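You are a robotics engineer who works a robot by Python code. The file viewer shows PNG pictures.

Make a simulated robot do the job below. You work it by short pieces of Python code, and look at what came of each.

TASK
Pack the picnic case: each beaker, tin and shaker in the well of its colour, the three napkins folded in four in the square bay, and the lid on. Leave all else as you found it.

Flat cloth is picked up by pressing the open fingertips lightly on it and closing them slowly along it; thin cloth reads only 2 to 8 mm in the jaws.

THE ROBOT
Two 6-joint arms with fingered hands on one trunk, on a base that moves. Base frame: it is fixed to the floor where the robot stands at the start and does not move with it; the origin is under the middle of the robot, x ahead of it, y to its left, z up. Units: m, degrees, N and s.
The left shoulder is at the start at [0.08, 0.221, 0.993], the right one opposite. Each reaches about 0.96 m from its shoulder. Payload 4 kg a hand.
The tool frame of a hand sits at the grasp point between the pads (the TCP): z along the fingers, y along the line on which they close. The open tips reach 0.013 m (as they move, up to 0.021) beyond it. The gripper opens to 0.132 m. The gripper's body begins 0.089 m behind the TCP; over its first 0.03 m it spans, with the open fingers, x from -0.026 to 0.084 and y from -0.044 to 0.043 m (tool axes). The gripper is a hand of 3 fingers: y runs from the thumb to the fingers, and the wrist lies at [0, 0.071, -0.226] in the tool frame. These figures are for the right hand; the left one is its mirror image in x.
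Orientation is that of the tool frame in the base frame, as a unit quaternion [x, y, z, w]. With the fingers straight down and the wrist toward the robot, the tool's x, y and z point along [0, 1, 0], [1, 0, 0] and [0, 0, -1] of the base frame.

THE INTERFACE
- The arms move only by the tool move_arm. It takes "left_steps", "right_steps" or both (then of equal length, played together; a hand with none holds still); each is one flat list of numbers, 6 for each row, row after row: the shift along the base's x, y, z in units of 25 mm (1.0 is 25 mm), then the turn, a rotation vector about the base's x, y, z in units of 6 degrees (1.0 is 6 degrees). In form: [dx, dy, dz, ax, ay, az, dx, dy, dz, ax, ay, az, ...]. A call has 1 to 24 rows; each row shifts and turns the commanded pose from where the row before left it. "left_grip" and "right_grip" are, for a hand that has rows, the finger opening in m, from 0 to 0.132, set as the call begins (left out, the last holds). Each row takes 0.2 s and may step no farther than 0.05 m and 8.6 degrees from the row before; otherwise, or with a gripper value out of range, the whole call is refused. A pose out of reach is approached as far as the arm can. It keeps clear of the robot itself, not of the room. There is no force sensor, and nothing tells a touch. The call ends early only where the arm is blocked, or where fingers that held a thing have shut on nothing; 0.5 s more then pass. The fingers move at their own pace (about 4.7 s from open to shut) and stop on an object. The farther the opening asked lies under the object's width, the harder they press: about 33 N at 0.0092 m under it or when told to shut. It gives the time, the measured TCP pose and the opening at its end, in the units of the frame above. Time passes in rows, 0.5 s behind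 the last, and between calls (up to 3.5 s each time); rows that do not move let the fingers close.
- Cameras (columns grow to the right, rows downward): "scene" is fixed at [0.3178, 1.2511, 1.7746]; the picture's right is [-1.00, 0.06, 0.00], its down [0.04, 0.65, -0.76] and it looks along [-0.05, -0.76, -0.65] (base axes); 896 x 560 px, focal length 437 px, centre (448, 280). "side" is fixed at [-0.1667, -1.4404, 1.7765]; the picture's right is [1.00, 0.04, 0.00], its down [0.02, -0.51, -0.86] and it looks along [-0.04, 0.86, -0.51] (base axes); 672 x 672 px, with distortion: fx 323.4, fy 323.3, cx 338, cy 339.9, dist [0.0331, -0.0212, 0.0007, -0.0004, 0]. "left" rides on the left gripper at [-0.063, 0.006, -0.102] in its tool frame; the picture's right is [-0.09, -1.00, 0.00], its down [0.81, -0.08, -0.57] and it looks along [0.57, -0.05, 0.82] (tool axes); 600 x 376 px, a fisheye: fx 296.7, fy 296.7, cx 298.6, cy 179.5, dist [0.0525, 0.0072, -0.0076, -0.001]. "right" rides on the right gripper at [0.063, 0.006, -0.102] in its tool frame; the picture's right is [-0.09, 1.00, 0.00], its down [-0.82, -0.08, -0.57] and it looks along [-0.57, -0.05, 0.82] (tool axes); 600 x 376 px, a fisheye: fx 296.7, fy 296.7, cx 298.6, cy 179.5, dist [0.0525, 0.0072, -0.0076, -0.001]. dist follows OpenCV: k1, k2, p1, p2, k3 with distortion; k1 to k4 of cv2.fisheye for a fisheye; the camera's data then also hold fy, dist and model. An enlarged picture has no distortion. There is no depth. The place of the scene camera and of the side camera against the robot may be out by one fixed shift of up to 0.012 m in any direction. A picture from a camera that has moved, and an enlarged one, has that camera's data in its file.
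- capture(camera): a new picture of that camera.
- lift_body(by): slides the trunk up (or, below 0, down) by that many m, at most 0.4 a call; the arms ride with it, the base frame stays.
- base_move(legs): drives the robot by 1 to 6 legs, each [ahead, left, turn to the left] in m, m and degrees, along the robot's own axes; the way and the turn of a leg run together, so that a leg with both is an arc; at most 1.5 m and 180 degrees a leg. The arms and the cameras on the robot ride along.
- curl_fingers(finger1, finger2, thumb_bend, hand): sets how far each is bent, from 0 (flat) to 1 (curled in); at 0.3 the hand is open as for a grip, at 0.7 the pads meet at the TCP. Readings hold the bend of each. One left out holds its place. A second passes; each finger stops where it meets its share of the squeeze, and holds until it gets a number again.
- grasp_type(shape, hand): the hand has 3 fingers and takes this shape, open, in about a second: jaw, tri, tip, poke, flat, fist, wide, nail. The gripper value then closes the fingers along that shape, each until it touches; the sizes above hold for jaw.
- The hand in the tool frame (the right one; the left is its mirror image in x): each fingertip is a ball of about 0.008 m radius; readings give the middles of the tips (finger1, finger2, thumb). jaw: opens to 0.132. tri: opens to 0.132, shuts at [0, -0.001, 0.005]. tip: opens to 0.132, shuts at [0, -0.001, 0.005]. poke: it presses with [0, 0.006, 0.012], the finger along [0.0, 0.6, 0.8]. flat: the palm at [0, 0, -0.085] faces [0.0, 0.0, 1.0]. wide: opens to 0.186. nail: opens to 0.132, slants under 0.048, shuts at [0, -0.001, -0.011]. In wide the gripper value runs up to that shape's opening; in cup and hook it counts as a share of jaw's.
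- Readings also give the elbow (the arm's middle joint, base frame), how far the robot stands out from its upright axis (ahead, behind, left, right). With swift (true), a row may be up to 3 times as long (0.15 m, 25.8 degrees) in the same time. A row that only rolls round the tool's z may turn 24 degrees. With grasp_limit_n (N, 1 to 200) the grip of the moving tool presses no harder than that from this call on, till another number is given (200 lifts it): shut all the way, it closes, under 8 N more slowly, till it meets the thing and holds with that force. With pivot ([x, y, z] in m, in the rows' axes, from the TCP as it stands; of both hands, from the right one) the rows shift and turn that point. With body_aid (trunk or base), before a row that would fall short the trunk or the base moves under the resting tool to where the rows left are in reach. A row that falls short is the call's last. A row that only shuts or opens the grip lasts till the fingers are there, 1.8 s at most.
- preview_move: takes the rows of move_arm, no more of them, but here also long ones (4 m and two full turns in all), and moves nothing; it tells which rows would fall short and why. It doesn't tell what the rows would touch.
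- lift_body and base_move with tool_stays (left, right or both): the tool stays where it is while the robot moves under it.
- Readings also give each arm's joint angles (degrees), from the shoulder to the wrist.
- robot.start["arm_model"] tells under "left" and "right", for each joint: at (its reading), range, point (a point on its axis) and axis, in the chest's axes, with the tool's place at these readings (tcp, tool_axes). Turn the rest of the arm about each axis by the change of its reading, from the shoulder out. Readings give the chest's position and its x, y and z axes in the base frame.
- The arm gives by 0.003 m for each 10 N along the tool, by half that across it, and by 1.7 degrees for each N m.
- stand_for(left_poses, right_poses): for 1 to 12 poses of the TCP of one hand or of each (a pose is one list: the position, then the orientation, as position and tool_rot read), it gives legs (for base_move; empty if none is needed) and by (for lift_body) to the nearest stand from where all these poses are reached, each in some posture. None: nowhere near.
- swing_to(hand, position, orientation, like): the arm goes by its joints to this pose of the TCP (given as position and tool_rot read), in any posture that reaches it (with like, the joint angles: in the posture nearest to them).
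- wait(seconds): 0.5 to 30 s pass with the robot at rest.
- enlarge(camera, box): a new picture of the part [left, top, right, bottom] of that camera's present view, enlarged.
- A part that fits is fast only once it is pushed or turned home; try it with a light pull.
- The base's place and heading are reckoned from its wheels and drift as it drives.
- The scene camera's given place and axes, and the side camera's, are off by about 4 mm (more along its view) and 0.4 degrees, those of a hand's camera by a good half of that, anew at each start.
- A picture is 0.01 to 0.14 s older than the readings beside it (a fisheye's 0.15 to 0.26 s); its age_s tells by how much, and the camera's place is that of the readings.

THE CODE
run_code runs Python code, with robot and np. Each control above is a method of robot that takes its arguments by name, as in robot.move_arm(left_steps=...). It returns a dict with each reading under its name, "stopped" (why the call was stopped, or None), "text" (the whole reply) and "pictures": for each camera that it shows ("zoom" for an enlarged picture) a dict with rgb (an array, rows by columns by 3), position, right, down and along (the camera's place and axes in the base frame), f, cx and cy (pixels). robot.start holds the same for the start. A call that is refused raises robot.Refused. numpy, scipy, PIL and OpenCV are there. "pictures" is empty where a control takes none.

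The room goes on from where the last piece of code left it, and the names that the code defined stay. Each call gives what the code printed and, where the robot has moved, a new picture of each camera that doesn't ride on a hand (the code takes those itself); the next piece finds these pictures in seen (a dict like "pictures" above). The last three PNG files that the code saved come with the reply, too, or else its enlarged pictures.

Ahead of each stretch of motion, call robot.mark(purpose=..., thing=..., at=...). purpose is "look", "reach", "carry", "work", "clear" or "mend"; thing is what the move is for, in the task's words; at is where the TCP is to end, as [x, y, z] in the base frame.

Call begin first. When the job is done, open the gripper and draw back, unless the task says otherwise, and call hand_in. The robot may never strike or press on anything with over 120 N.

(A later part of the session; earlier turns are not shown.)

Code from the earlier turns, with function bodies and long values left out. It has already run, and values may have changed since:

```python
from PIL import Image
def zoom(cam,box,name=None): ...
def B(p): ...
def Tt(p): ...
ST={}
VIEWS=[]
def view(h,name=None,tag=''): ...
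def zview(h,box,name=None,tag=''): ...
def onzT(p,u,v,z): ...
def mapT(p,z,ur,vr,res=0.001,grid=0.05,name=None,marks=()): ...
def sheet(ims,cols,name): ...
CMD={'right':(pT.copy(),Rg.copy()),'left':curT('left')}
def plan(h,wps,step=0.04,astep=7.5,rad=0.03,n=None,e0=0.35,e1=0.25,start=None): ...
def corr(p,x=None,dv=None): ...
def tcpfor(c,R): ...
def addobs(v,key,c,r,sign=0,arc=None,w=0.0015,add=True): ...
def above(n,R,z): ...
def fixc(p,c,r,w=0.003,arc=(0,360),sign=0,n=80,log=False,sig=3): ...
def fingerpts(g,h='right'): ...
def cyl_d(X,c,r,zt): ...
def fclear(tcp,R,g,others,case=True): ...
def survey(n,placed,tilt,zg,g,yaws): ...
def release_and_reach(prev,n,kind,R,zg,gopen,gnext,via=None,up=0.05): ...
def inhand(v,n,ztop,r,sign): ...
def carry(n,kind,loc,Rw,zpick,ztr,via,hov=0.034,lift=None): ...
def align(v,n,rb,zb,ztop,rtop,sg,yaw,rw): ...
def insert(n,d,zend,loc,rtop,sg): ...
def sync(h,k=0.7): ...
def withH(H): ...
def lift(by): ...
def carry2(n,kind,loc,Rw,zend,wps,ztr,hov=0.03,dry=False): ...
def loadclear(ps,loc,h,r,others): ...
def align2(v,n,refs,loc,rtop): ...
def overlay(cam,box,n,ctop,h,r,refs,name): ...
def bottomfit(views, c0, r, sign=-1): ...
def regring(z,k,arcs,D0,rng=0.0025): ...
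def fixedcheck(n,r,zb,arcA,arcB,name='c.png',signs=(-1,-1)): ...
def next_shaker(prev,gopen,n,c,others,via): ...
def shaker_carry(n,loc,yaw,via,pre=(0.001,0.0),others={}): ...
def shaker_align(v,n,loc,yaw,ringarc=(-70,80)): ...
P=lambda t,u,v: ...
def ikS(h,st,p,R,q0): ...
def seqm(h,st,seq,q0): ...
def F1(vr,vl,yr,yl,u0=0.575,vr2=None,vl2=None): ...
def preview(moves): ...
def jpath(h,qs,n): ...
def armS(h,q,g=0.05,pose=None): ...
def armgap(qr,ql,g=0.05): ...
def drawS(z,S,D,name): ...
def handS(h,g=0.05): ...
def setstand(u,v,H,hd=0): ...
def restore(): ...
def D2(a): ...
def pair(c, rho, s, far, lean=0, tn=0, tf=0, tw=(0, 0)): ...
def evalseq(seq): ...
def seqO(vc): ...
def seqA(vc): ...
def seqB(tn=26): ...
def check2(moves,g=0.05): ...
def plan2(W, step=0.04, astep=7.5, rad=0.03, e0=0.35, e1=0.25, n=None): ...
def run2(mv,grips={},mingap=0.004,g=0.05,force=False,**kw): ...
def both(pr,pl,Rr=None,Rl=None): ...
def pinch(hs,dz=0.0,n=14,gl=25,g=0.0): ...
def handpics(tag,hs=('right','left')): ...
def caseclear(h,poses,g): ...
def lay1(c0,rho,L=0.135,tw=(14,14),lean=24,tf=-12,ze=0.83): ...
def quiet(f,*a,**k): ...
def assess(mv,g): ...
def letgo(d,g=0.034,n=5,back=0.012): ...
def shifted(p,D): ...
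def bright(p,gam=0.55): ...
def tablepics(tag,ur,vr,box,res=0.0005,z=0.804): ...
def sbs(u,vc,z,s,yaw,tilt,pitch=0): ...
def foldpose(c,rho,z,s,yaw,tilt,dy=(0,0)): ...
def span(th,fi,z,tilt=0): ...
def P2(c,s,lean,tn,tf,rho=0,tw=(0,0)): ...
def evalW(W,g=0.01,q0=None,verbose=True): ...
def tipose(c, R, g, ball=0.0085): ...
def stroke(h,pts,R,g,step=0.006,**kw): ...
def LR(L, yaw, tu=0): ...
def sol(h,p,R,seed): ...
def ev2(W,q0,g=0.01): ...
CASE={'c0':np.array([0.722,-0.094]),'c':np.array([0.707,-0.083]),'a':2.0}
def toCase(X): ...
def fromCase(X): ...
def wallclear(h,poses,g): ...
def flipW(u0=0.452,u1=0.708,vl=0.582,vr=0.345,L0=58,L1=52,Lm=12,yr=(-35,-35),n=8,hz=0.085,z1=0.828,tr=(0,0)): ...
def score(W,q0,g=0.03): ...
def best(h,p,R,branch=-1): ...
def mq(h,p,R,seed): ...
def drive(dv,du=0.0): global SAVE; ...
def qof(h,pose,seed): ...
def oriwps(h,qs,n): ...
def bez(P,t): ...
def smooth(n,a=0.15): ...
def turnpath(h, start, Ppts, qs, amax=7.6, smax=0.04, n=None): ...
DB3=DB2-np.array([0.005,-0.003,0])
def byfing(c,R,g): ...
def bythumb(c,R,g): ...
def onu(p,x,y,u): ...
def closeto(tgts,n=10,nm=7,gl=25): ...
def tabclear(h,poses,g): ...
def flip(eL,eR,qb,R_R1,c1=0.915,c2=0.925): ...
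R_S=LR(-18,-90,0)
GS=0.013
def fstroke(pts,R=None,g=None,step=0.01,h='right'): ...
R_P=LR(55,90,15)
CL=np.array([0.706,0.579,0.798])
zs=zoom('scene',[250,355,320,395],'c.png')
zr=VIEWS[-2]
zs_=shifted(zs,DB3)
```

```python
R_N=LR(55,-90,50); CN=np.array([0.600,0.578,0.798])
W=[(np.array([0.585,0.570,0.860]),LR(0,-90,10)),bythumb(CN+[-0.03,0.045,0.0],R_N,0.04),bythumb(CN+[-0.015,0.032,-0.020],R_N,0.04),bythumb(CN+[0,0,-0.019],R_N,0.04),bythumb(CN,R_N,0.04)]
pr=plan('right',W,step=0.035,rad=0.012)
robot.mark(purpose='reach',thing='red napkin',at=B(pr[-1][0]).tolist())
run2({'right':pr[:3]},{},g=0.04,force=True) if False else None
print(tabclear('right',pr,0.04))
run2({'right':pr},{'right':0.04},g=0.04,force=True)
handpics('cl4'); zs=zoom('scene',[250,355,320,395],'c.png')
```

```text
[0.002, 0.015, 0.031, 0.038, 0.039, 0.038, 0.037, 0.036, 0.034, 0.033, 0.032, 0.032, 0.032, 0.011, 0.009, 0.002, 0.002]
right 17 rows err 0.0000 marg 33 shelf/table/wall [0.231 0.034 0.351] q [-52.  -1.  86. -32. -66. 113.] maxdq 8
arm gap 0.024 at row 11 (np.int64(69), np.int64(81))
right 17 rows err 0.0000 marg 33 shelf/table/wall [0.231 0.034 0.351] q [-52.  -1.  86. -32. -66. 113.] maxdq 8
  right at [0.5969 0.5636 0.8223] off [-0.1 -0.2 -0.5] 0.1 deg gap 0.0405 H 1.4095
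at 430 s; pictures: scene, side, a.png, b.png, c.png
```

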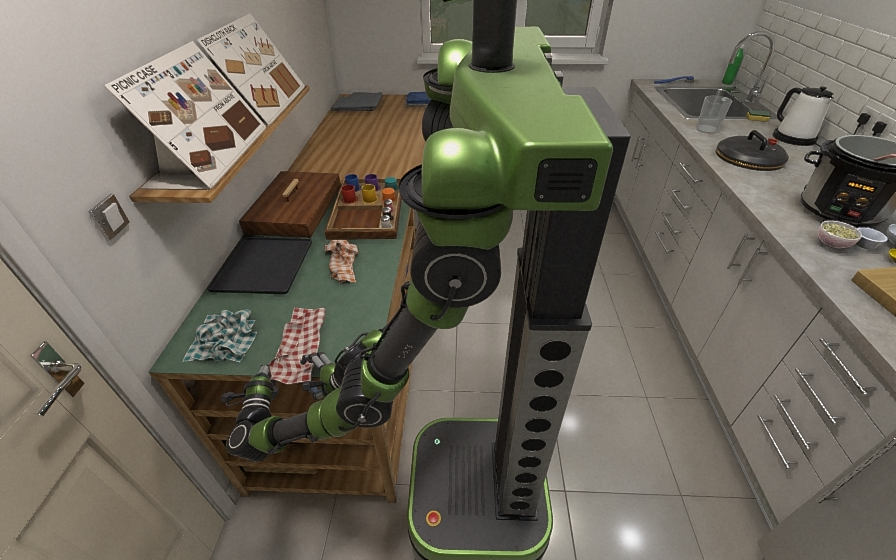

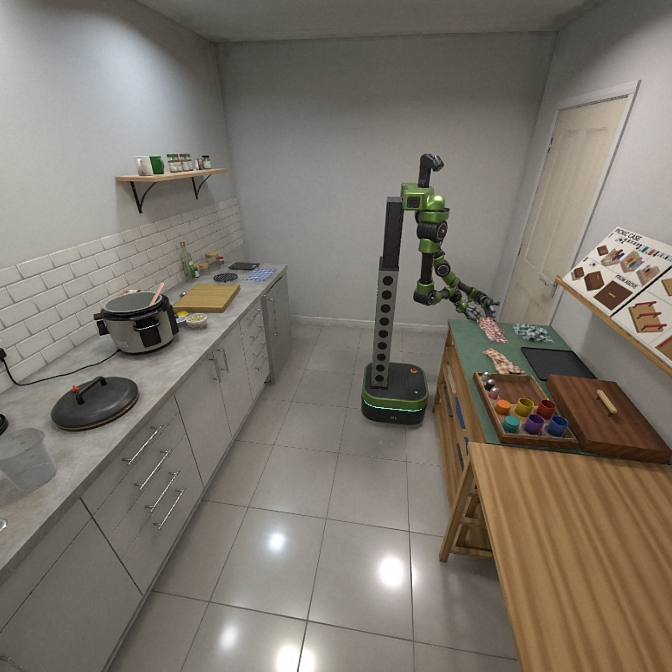

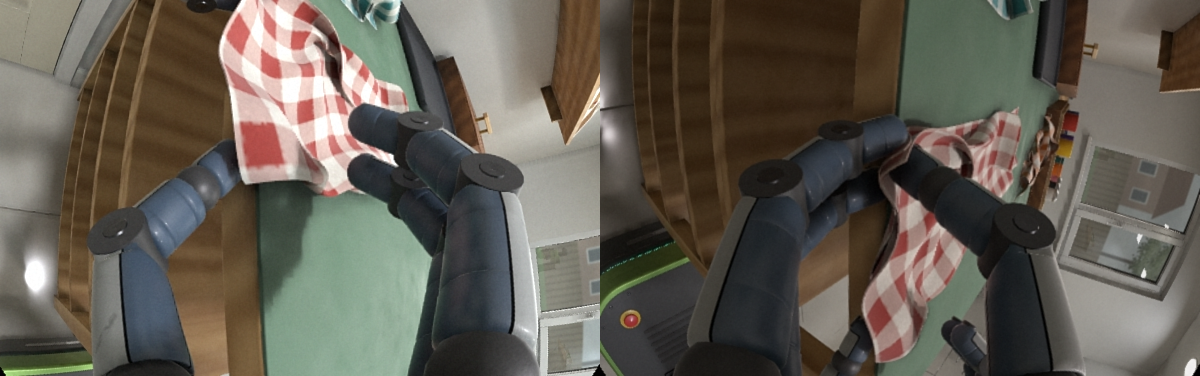

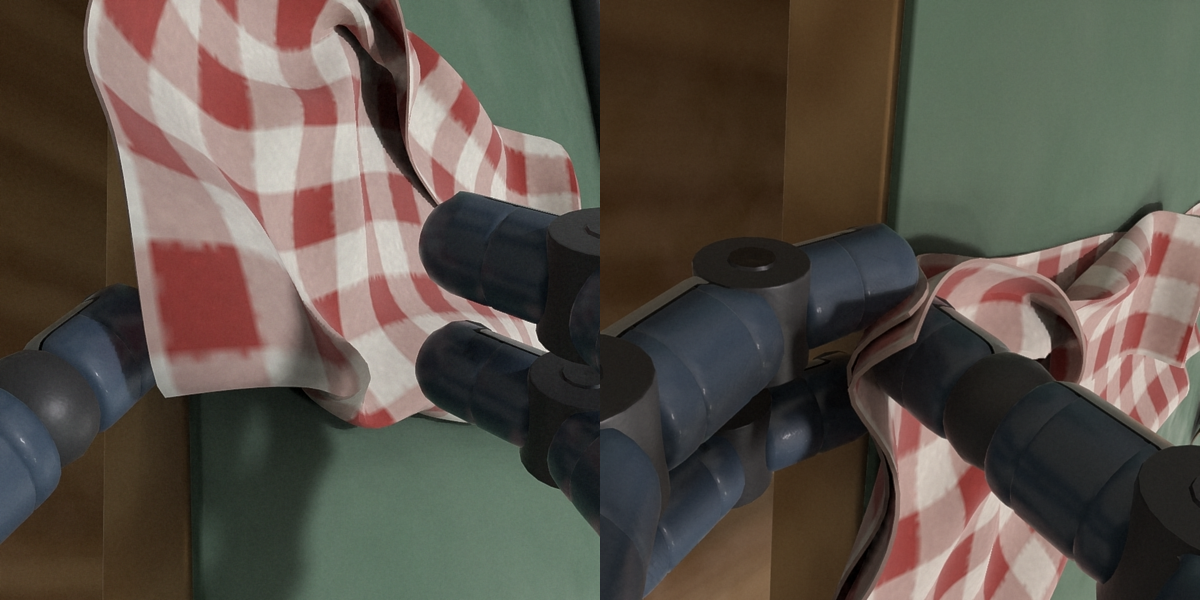

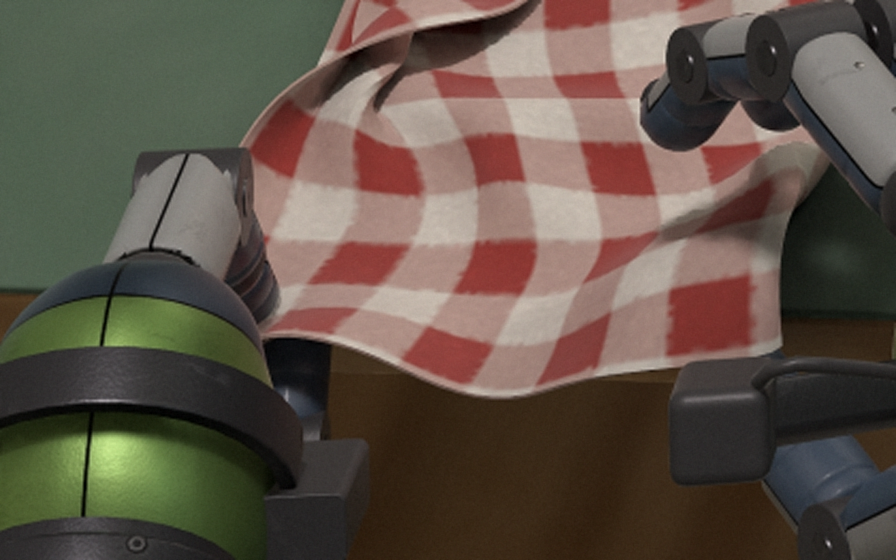

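```python
closeto({'right':bythumb(CN+[0.003,-0.0005,0.001],R_N,0.002)})
handpics('cl5'); zs=zoom('scene',[250,355,320,395],'c.png')
```

```text
right 10 rows err 0.0000 marg 49 shelf/table/wall [0.497 0.039 0.449] q [-52.   1.  81. -33. -64. 115.] maxdq 1
  right at [0.5999 0.5732 0.8097] off [-0.1 -0.9  1.4] 0.2 deg gap 0.0 H 1.4096
right [[0.011, 0.0052, 0.0057], [-0.0115, 0.0118, 0.006], [0.0, -0.0059, 0.0054]]
at 432 s; pictures: scene, side, a.png, b.png, c.png
```

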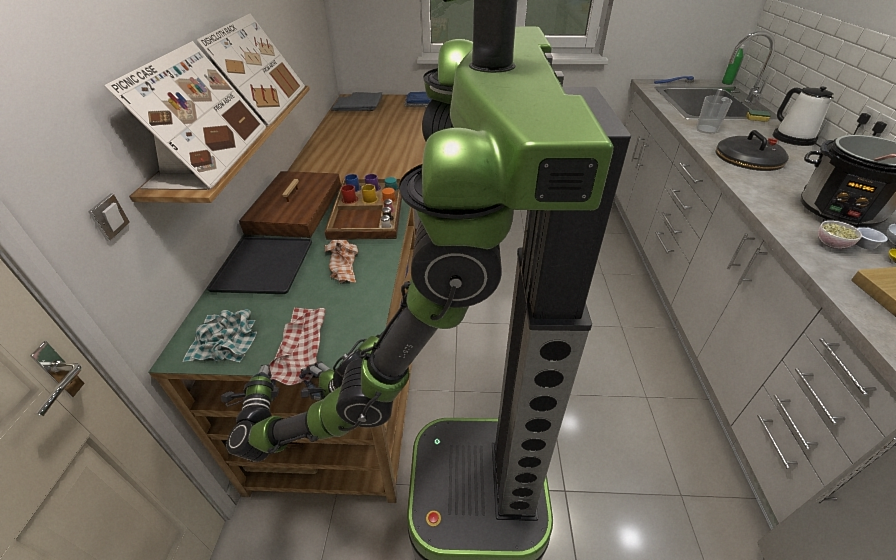

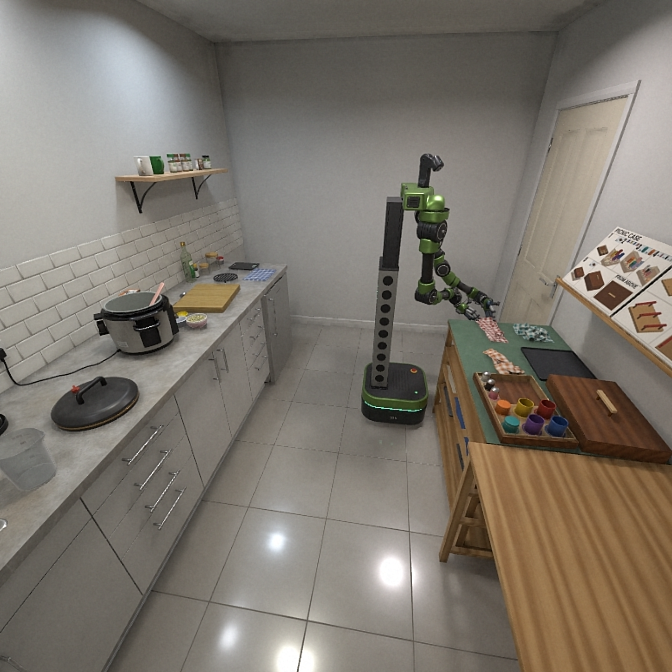

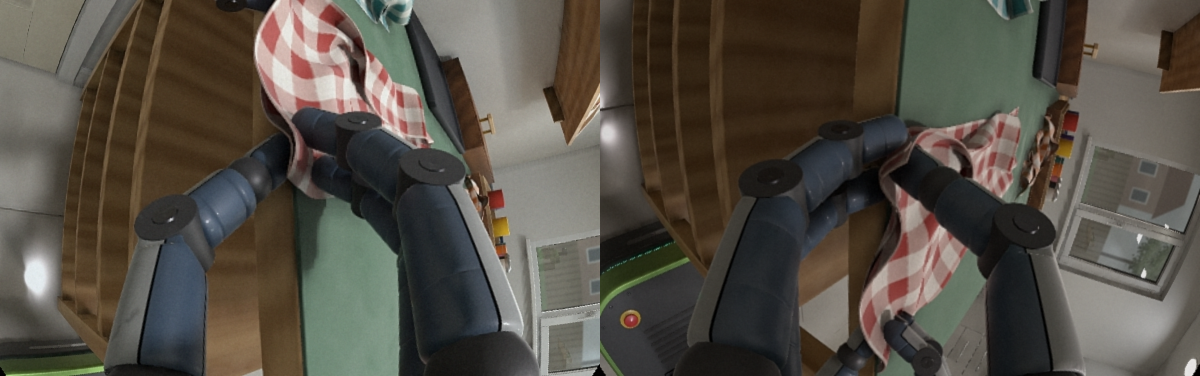

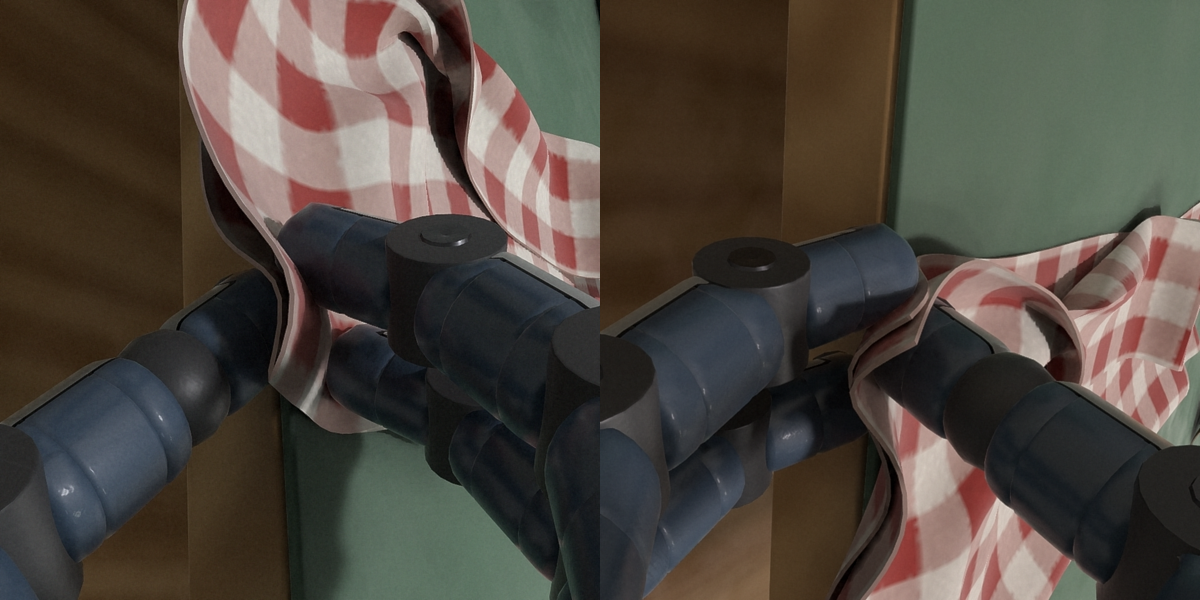

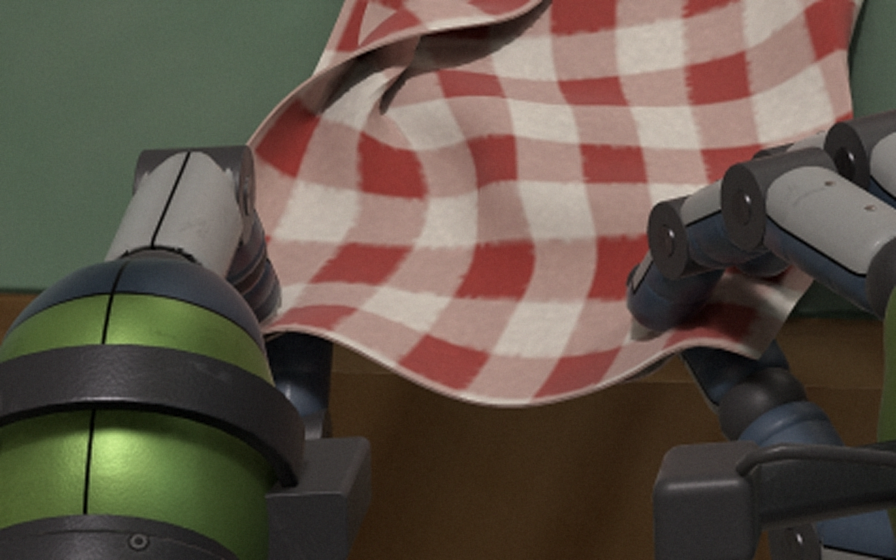

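```python
SAVE={k:ST[k] for k in ('chest position','chest axes')}
q0={h:np.array(ST[h+'_joint angles']) for h in ('right','left')}
print(CASE, Tt(ST['chest position']))
for H in (1.41,1.44):
  for tn,tf in ((38,-8),(28,-2)):
    print('H',H,tn,tf); setstand(0.119,0.571,H)
    W=[P2([0.652,0.57,0.86],0.107,48,46,-12),P2([0.645,0.52,0.98],0.108,25,tn+3,tf),P2([0.63,0.47,1.09],0.108,5,tn,tf)]
    q=ev2(W,q0,0.004)
    setstand(0.119,-0.10,H)
    W=[P2([0.615,-0.15,1.06],0.108,0,tn,tf),P2([0.615,-0.29,0.97],0.108,-25,tn,tf),P2([0.615,-0.26,0.92],0.108,0,tn,tf),P2([0.615,-0.2,0.88],0.108,25,tn,tf),P2([0.615,-0.14,0.855],0.108,40,tn,tf)]
    ev2(W,q,0.004); print([(wallclear('right',[w['right']],0.02),wallclear('left',[w['left']],0.02)) for w in W[2:]])
restore()
```

```text
{'c0': array([ 0.722, -0.094]), 'c': array([ 0.707, -0.083]), 'a': 2.0} [0.119  0.5718 1.4096]
H 1.41 38 -8
r e0.000 m44 [-50, -1, 94, -25, -71, 111] c[0.47, 0.09, 0.44] l e0.000 m35 [-1, 15, 64, 91, -79, 71] c[0.41, 0.12, 0.26] gap 0.039 55 63
r e0.000 m20 [-36, -8, 127, -1, -81, 103] c[0.36, 0.22, 0.44] l e0.000 m33 [-14, 18, 93, 60, -82, 110] c[0.27, 0.24, 0.26] gap 0.037 55 63
r e0.000 m1 [-15, -6, 146, 27, -97, 103] c[0.3, 0.24, 0.45] l e0.000 m16 [-27, 31, 99, 36, -98, 130] c[0.18, 0.26, 0.27] gap 0.030 55 63
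r e0.000 m3 [-24, -11, 143, 23, -84, 108] c[0.27, 0.26, 0.46] l e0.000 m12 [-24, 26, 104, 34, -102, 127] c[0.1, 0.22, 0.29] gap 0.030 55 63
r e0.000 m21 [26, -20, 125, 74, -91, 71] c[0.29, 0.21, 0.46] l e0.000 m26 [-45, 43, 61, 6, -88, 131] c[0.13, 0.23, 0.29] gap 0.030 55 63
r e0.000 m19 [3, -24, 128, 44, -74, 72] c[0.3, 0.17, 0.46] l e0.000 m39 [-35, 26, 79, 29, -76, 123] c[0.14, 0.19, 0.29] gap 0.030 55 63
r e0.000 m27 [-30, -18, 119, 3, -66, 99] c[0.32, 0.12, 0.46] l e0.000 m46 [-20, 14, 82, 61, -68, 100] c[0.18, 0.14, 0.29] gap 0.030 55 63
r e0.000 m41 [-47, -8, 105, -17, -73, 114] c[0.34, 0.08, 0.46] l e0.000 m39 [-8, 11, 74, 81, -75, 81] c[0.21, 0.1, 0.29] gap 0.030 55 63
[((0.035, 'yellow'), (0.0326, 'red')), ((0.0268, 'white'), (0.0232, 'box1')), ((-0.0075, 'box3'), (-0.0044, 'box3'))]
H 1.41 28 -2
r e0.000 m44 [-50, -1, 94, -25, -71, 111] c[0.47, 0.09, 0.44] l e0.000 m35 [-1, 15, 64, 91, -79, 71] c[0.41, 0.12, 0.26] gap 0.039 55 63
r e0.000 m22 [-34, -2, 124, 2, -92, 108] c[0.34, 0.22, 0.42] l e0.000 m29 [-13, 21, 88, 62, -86, 112] c[0.26, 0.24, 0.25] gap 0.028 55 63
r e0.000 m4 [-14, 2, 142, 30, -108, 112] c[0.28, 0.21, 0.43] l e0.000 m14 [-26, 34, 95, 40, -101, 133] c[0.18, 0.27, 0.26] gap 0.021 55 63
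r e0.000 m6 [-21, -3, 140, 28, -96, 115] c[0.25, 0.23, 0.44] l e0.000 m9 [-23, 29, 100, 37, -105, 130] c[0.09, 0.23, 0.28] gap 0.021 55 63
r e0.000 m16 [25, -14, 124, 72, -99, 82] c[0.27, 0.22, 0.44] l e0.000 m26 [-44, 46, 54, 10, -89, 133] c[0.11, 0.23, 0.28] gap 0.021 55 63
r e0.000 m20 [2, -18, 127, 41, -85, 83] c[0.28, 0.18, 0.44] l e0.000 m35 [-34, 29, 74, 32, -79, 124] c[0.12, 0.19, 0.28] gap 0.021 55 63
r e0.000 m28 [-29, -13, 118, 5, -78, 103] c[0.3, 0.13, 0.44] l e0.000 m41 [-19, 17, 78, 62, -73, 102] c[0.16, 0.14, 0.28] gap 0.021 55 63
r e0.000 m32 [-45, -3, 102, -12, -82, 116] c[0.33, 0.09, 0.44] l e0.000 m35 [-8, 15, 69, 81, -80, 84] c[0.19, 0.1, 0.28] gap 0.021 55 63
[((0.0364, 'yellow'), (0.0325, 'red')), ((0.0348, 'white'), (0.0226, 'box1')), ((-0.0066, 'box3'), (-0.004, 'box3'))]
H 1.44 38 -8
r e0.000 m48 [-50, -1, 89, -26, -66, 113] c[0.47, 0.09, 0.44] l e0.000 m35 [-1, 17, 56, 92, -80, 65] c[0.41, 0.12, 0.26] gap 0.039 55 63
r e0.000 m24 [-36, -10, 123, -1, -76, 103] c[0.36, 0.22, 0.44] l e0.000 m35 [-14, 17, 89, 60, -79, 106] c[0.27, 0.24, 0.26] gap 0.037 55 63
r e0.000 m3 [-15, -10, 143, 26, -91, 100] c[0.3, 0.28, 0.45] l e0.000 m19 [-27, 29, 98, 36, -95, 128] c[0.18, 0.28, 0.27] gap 0.030 55 63
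r e0.000 m7 [-24, -14, 140, 24, -78, 105] c[0.27, 0.29, 0.46] l e0.000 m16 [-24, 24, 102, 33, -99, 125] c[0.1, 0.24, 0.29] gap 0.030 55 63
r e0.000 m25 [26, -20, 121, 74, -90, 66] c[0.29, 0.21, 0.46] l e0.000 m31 [-45, 42, 57, 6, -84, 131] c[0.13, 0.23, 0.29] gap 0.030 55 63
r e0.000 m24 [3, -24, 123, 45, -70, 68] c[0.3, 0.17, 0.46] l e0.000 m43 [-35, 25, 75, 29, -72, 120] c[0.14, 0.19, 0.29] gap 0.030 55 63
r e0.000 m32 [-30, -19, 115, 3, -61, 99] c[0.32, 0.12, 0.46] l e0.000 m48 [-20, 14, 77, 63, -66, 95] c[0.18, 0.14, 0.29] gap 0.030 55 63
r e0.000 m46 [-47, -8, 100, -17, -68, 115] c[0.34, 0.08, 0.46] l e0.000 m40 [-8, 12, 67, 83, -74, 75] c[0.21, 0.1, 0.29] gap 0.030 55 63
[((0.035, 'yellow'), (0.0326, 'red')), ((0.0268, 'white'), (0.0232, 'box1')), ((-0.0075, 'box3'), (-0.0044, 'box3'))]
H 1.44 28 -2
r e0.000 m48 [-50, -1, 89, -26, -66, 113] c[0.47, 0.09, 0.44] l e0.000 m35 [-1, 17, 56, 92, -80, 65] c[0.41, 0.12, 0.26] gap 0.039 55 63
r e0.000 m26 [-34, -4, 121, 2, -87, 107] c[0.34, 0.23, 0.42] l e0.000 m31 [-13, 20, 85, 62, -84, 108] c[0.26, 0.24, 0.25] gap 0.028 55 63
r e0.000 m6 [-14, -2, 140, 29, -103, 108] c[0.28, 0.25, 0.43] l e0.000 m17 [-26, 32, 93, 39, -98, 130] c[0.18, 0.29, 0.26] gap 0.021 55 63
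r e0.000 m9 [-21, -7, 138, 28, -91, 112] c[0.25, 0.26, 0.44] l e0.000 m13 [-23, 27, 98, 36, -102, 128] c[0.09, 0.25, 0.28] gap 0.021 55 63
r e0.000 m18 [25, -14, 120, 71, -97, 77] c[0.27, 0.22, 0.44] l e0.000 m30 [-44, 46, 49, 10, -84, 133] c[0.11, 0.23, 0.28] gap 0.021 55 63
r e0.000 m24 [2, -19, 123, 42, -81, 79] c[0.28, 0.18, 0.44] l e0.000 m39 [-34, 29, 70, 33, -75, 121] c[0.12, 0.19, 0.28] gap 0.021 55 63
r e0.000 m33 [-29, -13, 114, 5, -73, 103] c[0.3, 0.13, 0.44] l e0.000 m44 [-19, 18, 72, 64, -71, 97] c[0.16, 0.14, 0.28] gap 0.021 55 63
r e0.000 m37 [-45, -3, 97, -12, -77, 117] c[0.33, 0.09, 0.44] l e0.000 m35 [-8, 16, 61, 82, -79, 78] c[0.19, 0.1, 0.28] gap 0.021 55 63
[((0.0364, 'yellow'), (0.0325, 'red')), ((0.0348, 'white'), (0.0226, 'box1')), ((-0.0066, 'box3'), (-0.004, 'box3'))]
at 432 s; pictures: none, as the robot has not moved
```

```python
print(ST['right_position'],CMD['right'][0],CMD['left'][0],ST['chest position'])
robot.mark(purpose='carry',thing='red napkin',at=B(np.array([0.655,0.46,1.10])).tolist())
lift(0.06); SAVE={k:ST[k] for k in ('chest position','chest axes')}
W=[P2([0.653,0.53,0.96],0.108,32,44,-12),P2([0.655,0.46,1.105],0.109,5,38,-8)]
mv=plan2(W,step=0.04,rad=0.05)
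run2(mv,{},g=0.004)
A=[view(h,None,'hang') for h in ('right','left')]; sheet([Image.fromarray(a['rgb']) for a in A],2,'a.png')
zs=zoom('scene',[200,210,400,370],'b.png'); zd=zoom('side',[450,250,540,350],'c.png')
```

```text
[0.6565, 0.5074, 0.8097] [0.5999 0.5742 0.8083] [0.7047 0.5775 0.8096] [0.1781, 0.5562, 1.4096]
right off [ 0.   0.2 -0.9]
left off [ 0.6  0.1 -1.1]
right 10 rows err 0.0000 marg 8 shelf/table/wall [0.277 0.097 0.423] q [-10.  -9. 139.  29. -89.  96.] maxdq 9
left 10 rows err 0.0001 marg 24 shelf/table/wall [0.161 0.132 0.249] q [-28.  32.  90.  36. -91. 125.] maxdq 11
arm gap 0.031 at row 9 (np.int64(55), np.int64(63))
right 10 rows err 0.0000 marg 8 shelf/table/wall [0.277 0.097 0.423] q [-10.  -9. 139.  29. -89.  96.] maxdq 9
left 10 rows err 0.0001 marg 24 shelf/table/wall [0.161 0.132 0.249] q [-28.  32.  90.  36. -91. 125.] maxdq 11
  right at [0.6005 0.4599 1.104 ] off [ 0.  -0.1 -1. ] 0.2 deg gap 0.0 H 1.4701
  left at [0.7101 0.4601 1.1036] off [ 0.6  0.1 -1.4] 0.4 deg gap 0.0 H 1.4701
at 438 s; pictures: scene, side, a.png, b.png, c.png
```

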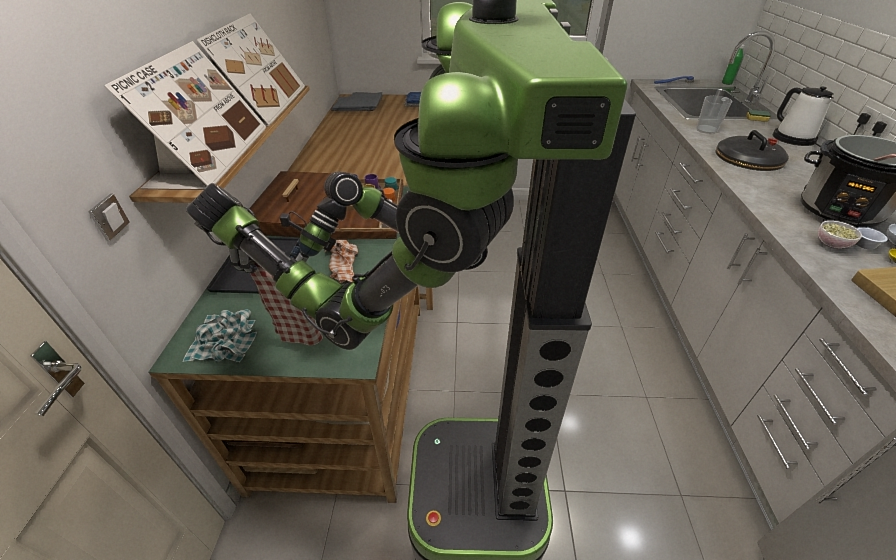

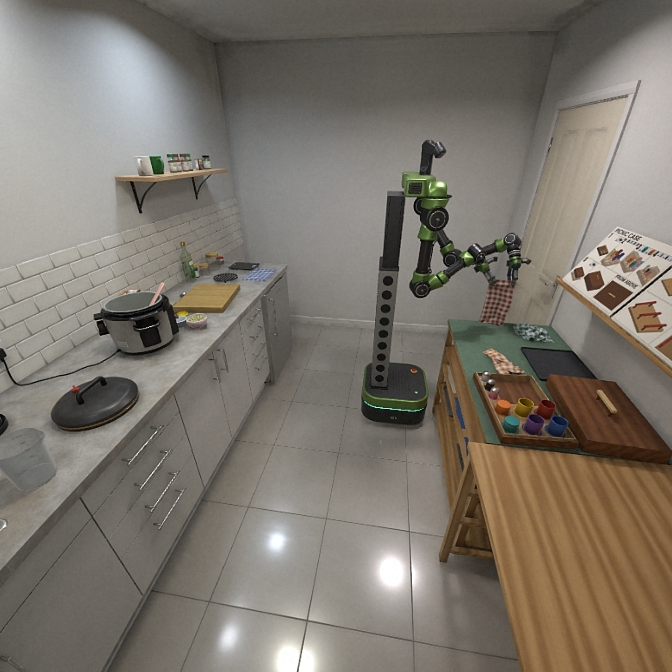

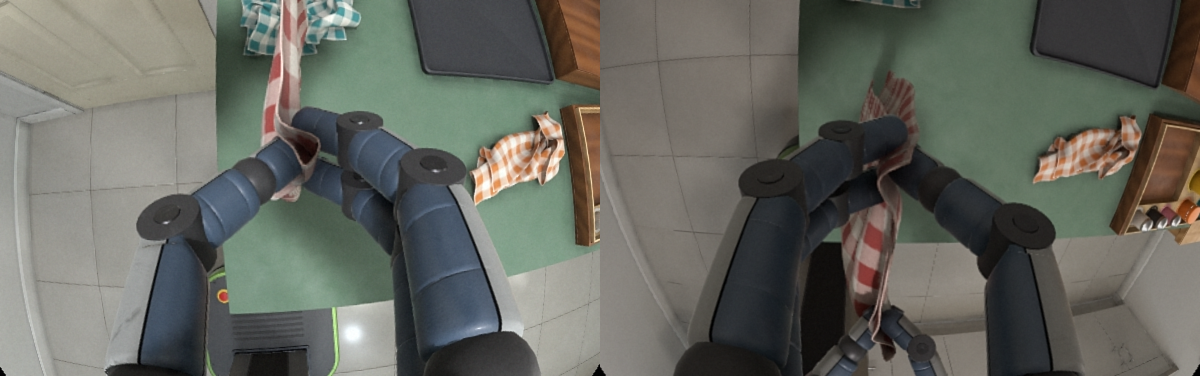

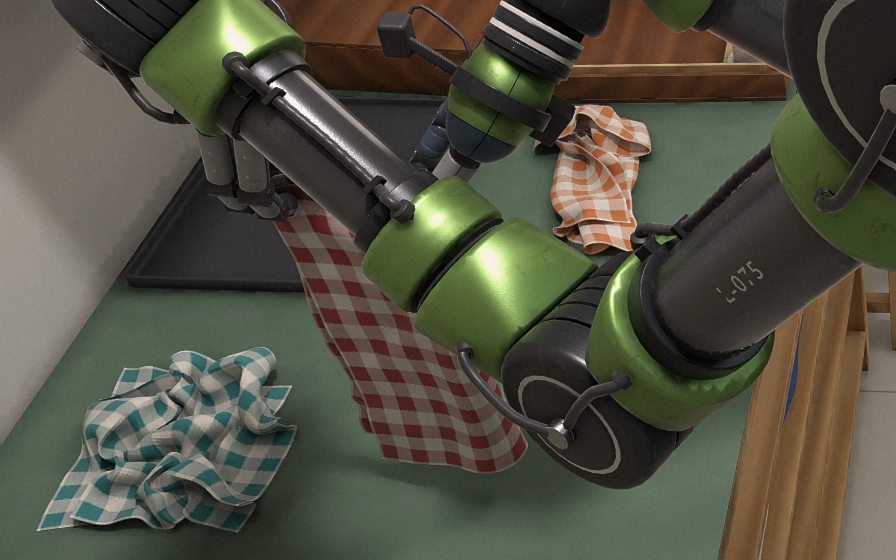

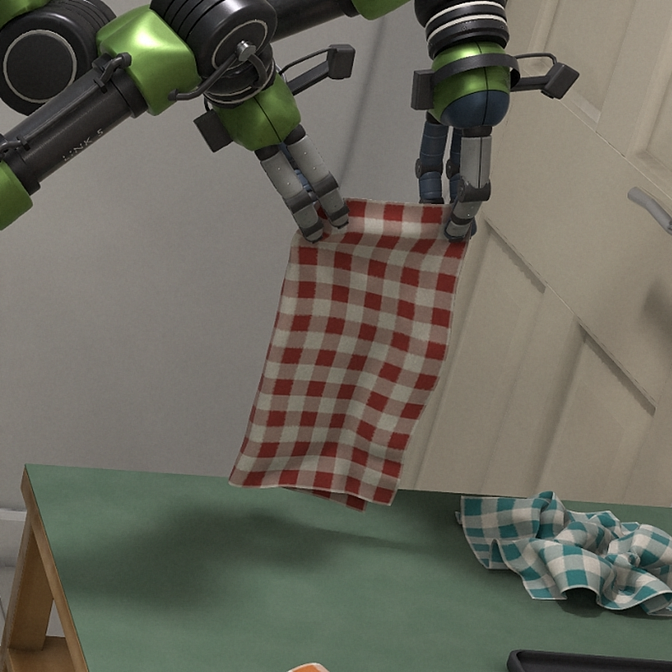

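```python
q0={h:np.array(ST[h+'_joint angles']) for h in ('right','left')}
for (bu,bv,H) in ((0.08,0.06,1.47),(0.08,-0.02,1.47),(0.08,-0.10,1.47)):
    print(bu,bv,H); setstand(bu,bv,H); tn,tf=38,-8
    W=[P2([0.612,-0.05,1.11],0.109,5,tn,tf),P2([0.61,-0.19,1.04],0.109,-10,tn,tf),P2([0.61,-0.285,0.945],0.109,-20,tn,tf),P2([0.61,-0.255,0.915],0.109,0,tn,tf),P2([0.61,-0.2,0.88],0.109,25,tn,tf),P2([0.61,-0.148,0.855],0.109,35,tn,tf)]
    ev2(W,q0,0.004)
restore()
for lean in (15,25,35,45):
    print(lean,[(v,z,min(wallclear(h,[P2([0.61,v,z],0.109,lean,38,-8)[h]],0.018)[0] for h in ('right','left'))) for v in (-0.14,-0.15) for z in (0.835,0.85,0.865)])
```

```text
0.08 0.06 1.47
r e0.000 m7 [-12, -8, 140, 28, -90, 97] c[0.28, 0.32, 0.47] l e0.000 m22 [-27, 31, 92, 36, -92, 126] c[0.1, 0.3, 0.29] gap 0.031 55 63
r e0.000 m18 [27, -12, 126, 61, -97, 70] c[0.28, 0.29, 0.47] l e0.000 m39 [-43, 48, 52, 18, -75, 129] c[0.11, 0.31, 0.29] gap 0.031 55 63
r e0.000 m9 [44, -3, 99, 70, -105, 52] c[0.3, 0.19, 0.47] l e0.084 m17 [-50, 59, 19, 8, -59, 134] c[0.17, 0.24, 0.34] gap 0.031 55 46
r e0.000 m24 [33, -12, 107, 53, -91, 46] c[0.31, 0.16, 0.47] l e0.028 m20 [-44, 53, 22, 29, -45, 118] c[0.16, 0.2, 0.31] gap 0.023 55 63
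r e0.000 m37 [6, -19, 109, 24, -65, 57] c[0.33, 0.12, 0.47] l e0.000 m29 [-34, 39, 32, 74, -46, 79] c[0.18, 0.14, 0.29] gap 0.031 55 63
r e0.000 m43 [-12, -17, 103, 5, -56, 77] c[0.34, 0.09, 0.47] l e0.000 m27 [-27, 34, 29, 91, -54, 61] c[0.2, 0.11, 0.29] gap 0.031 55 63
0.08 -0.02 1.47
r e0.000 m11 [-28, -4, 135, 18, -86, 108] c[0.28, 0.3, 0.47] l e0.000 m16 [-19, 27, 99, 40, -99, 122] c[0.1, 0.28, 0.29] gap 0.031 55 63
r e0.000 m17 [11, -16, 130, 55, -84, 78] c[0.28, 0.29, 0.47] l e0.000 m30 [-37, 38, 71, 20, -85, 126] c[0.11, 0.31, 0.29] gap 0.031 55 63
r e0.000 m20 [34, -11, 106, 70, -95, 56] c[0.3, 0.19, 0.47] l e0.027 m0 [-46, 66, 2, 11, -50, 127] c[0.16, 0.22, 0.31] gap 0.020 55 63
r e0.000 m35 [18, -17, 112, 51, -79, 55] c[0.31, 0.16, 0.47] l e1.050 m3 [-35, 78, 19, 127, -112, -117] c[0.07, 0.56, 0.23] gap 0.265 82 80
r e0.000 m37 [-11, -18, 109, 15, -59, 76] c[0.33, 0.12, 0.47] l e0.668 m5 [-20, 48, 27, 73, -56, -166] c[0.04, 0.21, 0.23] gap 0.136 57 23
r e0.000 m46 [-28, -13, 100, -4, -57, 96] c[0.34, 0.09, 0.47] l e0.687 m0 [-12, 57, 3, 86, -70, -172] c[0.04, 0.2, 0.21] gap 0.136 57 57
0.08 -0.1 1.47
r e0.000 m18 [-40, 3, 128, 9, -83, 117] c[0.28, 0.29, 0.47] l e0.000 m10 [-10, 25, 103, 45, -105, 118] c[0.1, 0.28, 0.29] gap 0.017 46 72
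r e0.000 m17 [-7, -16, 130, 46, -72, 88] c[0.28, 0.29, 0.47] l e0.000 m23 [-31, 31, 83, 22, -92, 122] c[0.11, 0.3, 0.29] gap 0.031 55 63
r e0.000 m33 [20, -17, 111, 69, -82, 60] c[0.3, 0.19, 0.47] l e0.000 m40 [-41, 45, 43, 12, -70, 125] c[0.14, 0.21, 0.29] gap 0.031 55 63
r e0.000 m33 [1, -19, 113, 46, -66, 66] c[0.31, 0.16, 0.47] l e0.000 m49 [-33, 30, 62, 32, -66, 113] c[0.15, 0.19, 0.29] gap 0.031 55 63
r e0.000 m41 [-27, -14, 106, 5, -57, 94] c[0.33, 0.12, 0.47] l e0.000 m51 [-19, 21, 62, 66, -64, 86] c[0.18, 0.14, 0.29] gap 0.031 55 63
r e0.000 m53 [-40, -6, 94, -11, -59, 110] c[0.34, 0.09, 0.47] l e0.000 m44 [-10, 20, 53, 80, -71, 70] c[0.2, 0.11, 0.29] gap 0.031 55 63
15 [(-0.14, 0.835, -0.0078), (-0.14, 0.85, 0.0026), (-0.14, 0.865, 0.0156), (-0.15, 0.835, -0.0007), (-0.15, 0.85, 0.0097), (-0.15, 0.865, 0.0172)]
25 [(-0.14, 0.835, -0.0125), (-0.14, 0.85, -0.002), (-0.14, 0.865, 0.0101), (-0.15, 0.835, -0.0087), (-0.15, 0.85, 0.0035), (-0.15, 0.865, 0.0155)]
35 [(-0.14, 0.835, -0.0125), (-0.14, 0.85, -0.0082), (-0.14, 0.865, 0.005), (-0.15, 0.835, -0.0135), (-0.15, 0.85, -0.0035), (-0.15, 0.865, 0.0096)]
45 [(-0.14, 0.835, -0.013), (-0.14, 0.85, -0.0125), (-0.14, 0.865, -0.0008), (-0.15, 0.835, -0.0135), (-0.15, 0.85, -0.0121), (-0.15, 0.865, 0.0024)]
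at 438 s; pictures: none, as the robot has not moved
```

```python
for (bu,bv,H) in ((0.10,0.045,1.47),(0.10,0.045,1.44)):
    print(bu,bv,H); setstand(bu,bv,H); tn,tf=38,-8
    W=[P2([0.636,-0.066,H-0.365],0.109,5,tn,tf),P2([0.612,-0.11,1.06],0.109,5,tn,tf),P2([0.61,-0.19,1.035],0.109,5,tn,tf),P2([0.61,-0.285,0.945],0.109,8,tn,tf),P2([0.61,-0.255,0.915],0.109,15,tn,tf),P2([0.61,-0.2,0.88],0.109,22,tn,tf),P2([0.61,-0.148,0.855],0.109,25,tn,tf)]
    ev2(W,q0,0.004)
restore()
zl=zview('left',[200,40,360,200],'a.png'); zs=zoom('scene',[320,228,370,290],'b.png')
```

```text
0.1 0.045 1.47
r e0.000 m8 [-12, -8, 139, 29, -89, 97] c[0.25, 0.3, 0.44] l e0.000 m23 [-27, 32, 91, 36, -91, 125] c[0.08, 0.3, 0.27] gap 0.031 55 63
r e0.000 m9 [-3, -17, 138, 35, -85, 85] c[0.28, 0.31, 0.47] l e0.000 m31 [-32, 29, 87, 33, -84, 125] c[0.1, 0.29, 0.29] gap 0.031 55 63
r e0.000 m13 [16, -17, 133, 44, -92, 70] c[0.28, 0.28, 0.47] l e0.000 m42 [-39, 35, 72, 30, -73, 126] c[0.11, 0.31, 0.29] gap 0.031 55 63
r e0.000 m22 [33, -15, 116, 46, -93, 47] c[0.3, 0.19, 0.47] l e0.000 m27 [-45, 50, 29, 40, -45, 112] c[0.15, 0.21, 0.29] gap 0.031 55 63
r e0.000 m31 [23, -19, 115, 38, -81, 47] c[0.31, 0.16, 0.47] l e0.000 m37 [-41, 40, 39, 51, -45, 103] c[0.16, 0.18, 0.29] gap 0.031 55 63
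r e0.000 m35 [6, -22, 112, 27, -65, 58] c[0.32, 0.12, 0.47] l e0.000 m44 [-35, 31, 46, 64, -48, 90] c[0.18, 0.14, 0.29] gap 0.031 55 63
r e0.000 m40 [-9, -21, 107, 18, -55, 72] c[0.34, 0.09, 0.47] l e0.000 m46 [-29, 26, 49, 70, -51, 82] c[0.19, 0.12, 0.29] gap 0.031 55 63
0.1 0.045 1.44
r e0.000 m8 [-12, -8, 139, 29, -89, 97] c[0.25, 0.28, 0.44] l e0.000 m23 [-27, 32, 91, 36, -91, 125] c[0.08, 0.27, 0.27] gap 0.031 55 63
r e0.000 m5 [-3, -14, 141, 34, -90, 89] c[0.28, 0.3, 0.47] l e0.000 m27 [-32, 31, 89, 33, -87, 128] c[0.1, 0.26, 0.29] gap 0.031 55 63
r e0.000 m9 [16, -15, 137, 44, -96, 74] c[0.28, 0.28, 0.47] l e0.000 m38 [-39, 36, 75, 30, -77, 129] c[0.11, 0.29, 0.29] gap 0.031 55 63
r e0.000 m18 [33, -14, 121, 46, -96, 50] c[0.3, 0.19, 0.47] l e0.000 m37 [-45, 47, 40, 36, -51, 118] c[0.15, 0.21, 0.29] gap 0.031 55 63
r e0.000 m26 [23, -19, 120, 38, -85, 51] c[0.31, 0.16, 0.47] l e0.000 m45 [-41, 38, 48, 46, -50, 110] c[0.16, 0.18, 0.29] gap 0.031 55 63
r e0.000 m29 [6, -22, 117, 26, -69, 60] c[0.32, 0.12, 0.47] l e0.000 m52 [-35, 30, 55, 59, -51, 98] c[0.18, 0.14, 0.29] gap 0.031 55 63
r e0.000 m34 [-9, -21, 112, 17, -60, 74] c[0.34, 0.09, 0.47] l e0.000 m55 [-29, 24, 57, 66, -54, 90] c[0.19, 0.12, 0.29] gap 0.031 55 63
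at 438 s; pictures: a.png, b.png
```

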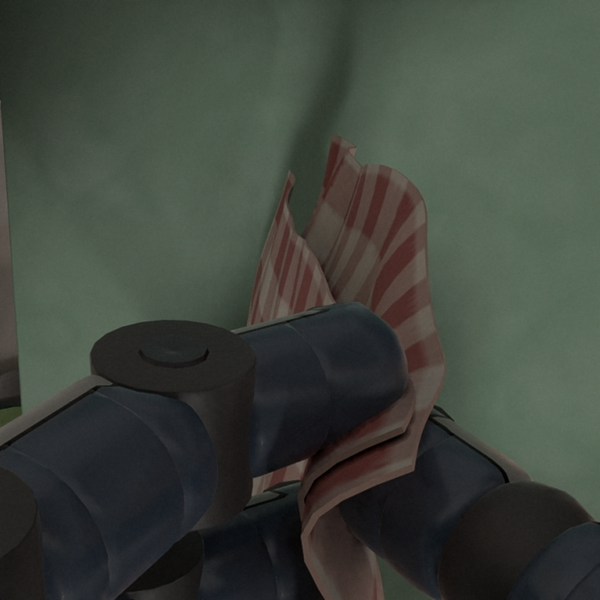

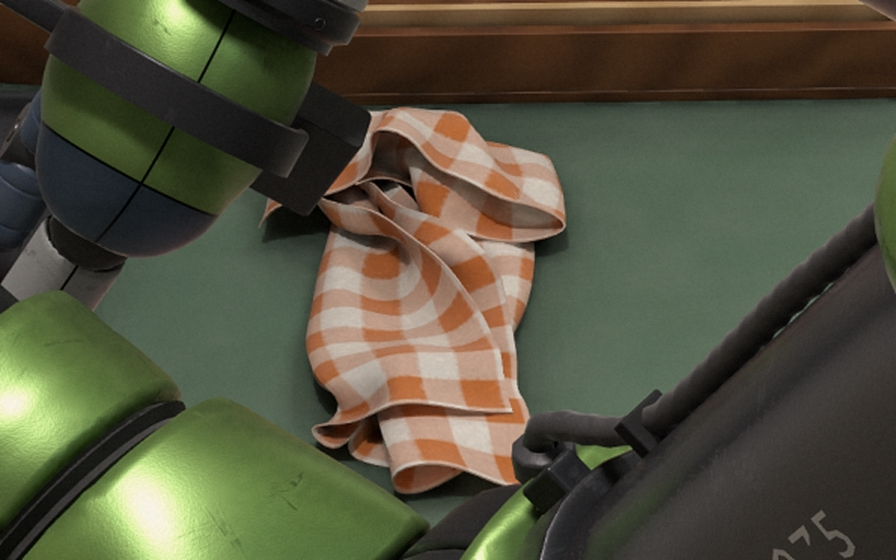

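```python
robot.mark(purpose='carry',thing='red napkin',at=B(np.array([0.636,-0.066,1.13])).tolist())
lift(0.025); SAVE={k:ST[k] for k in ('chest position','chest axes')}
c0={h:CMD[h] for h in CMD}
drive(-0.523,-0.019)
A=[view(h,None,'hang2') for h in ('right','left')]; sheet([Image.fromarray(a['rgb']) for a in A],2,'a.png')
sheet([mapT(corr(a),0.843,(0.42,0.78),(-0.36,0.0),res=0.0006) for a in A],2,'b.png')
zd=zoom('side',[470,290,600,430],'c.png')
```

```text
right off [-0.2  0.3 -1.2]
left off [ 0.1  0.2 -1.1]
[0.1073, 0.0318, -5.4] [0.1059 0.0416 1.4945] {'right': [0.585, -0.073, 1.129], 'left': [0.695, -0.074, 1.129]}
at 445 s; pictures: scene, side, a.png, b.png, c.png
```

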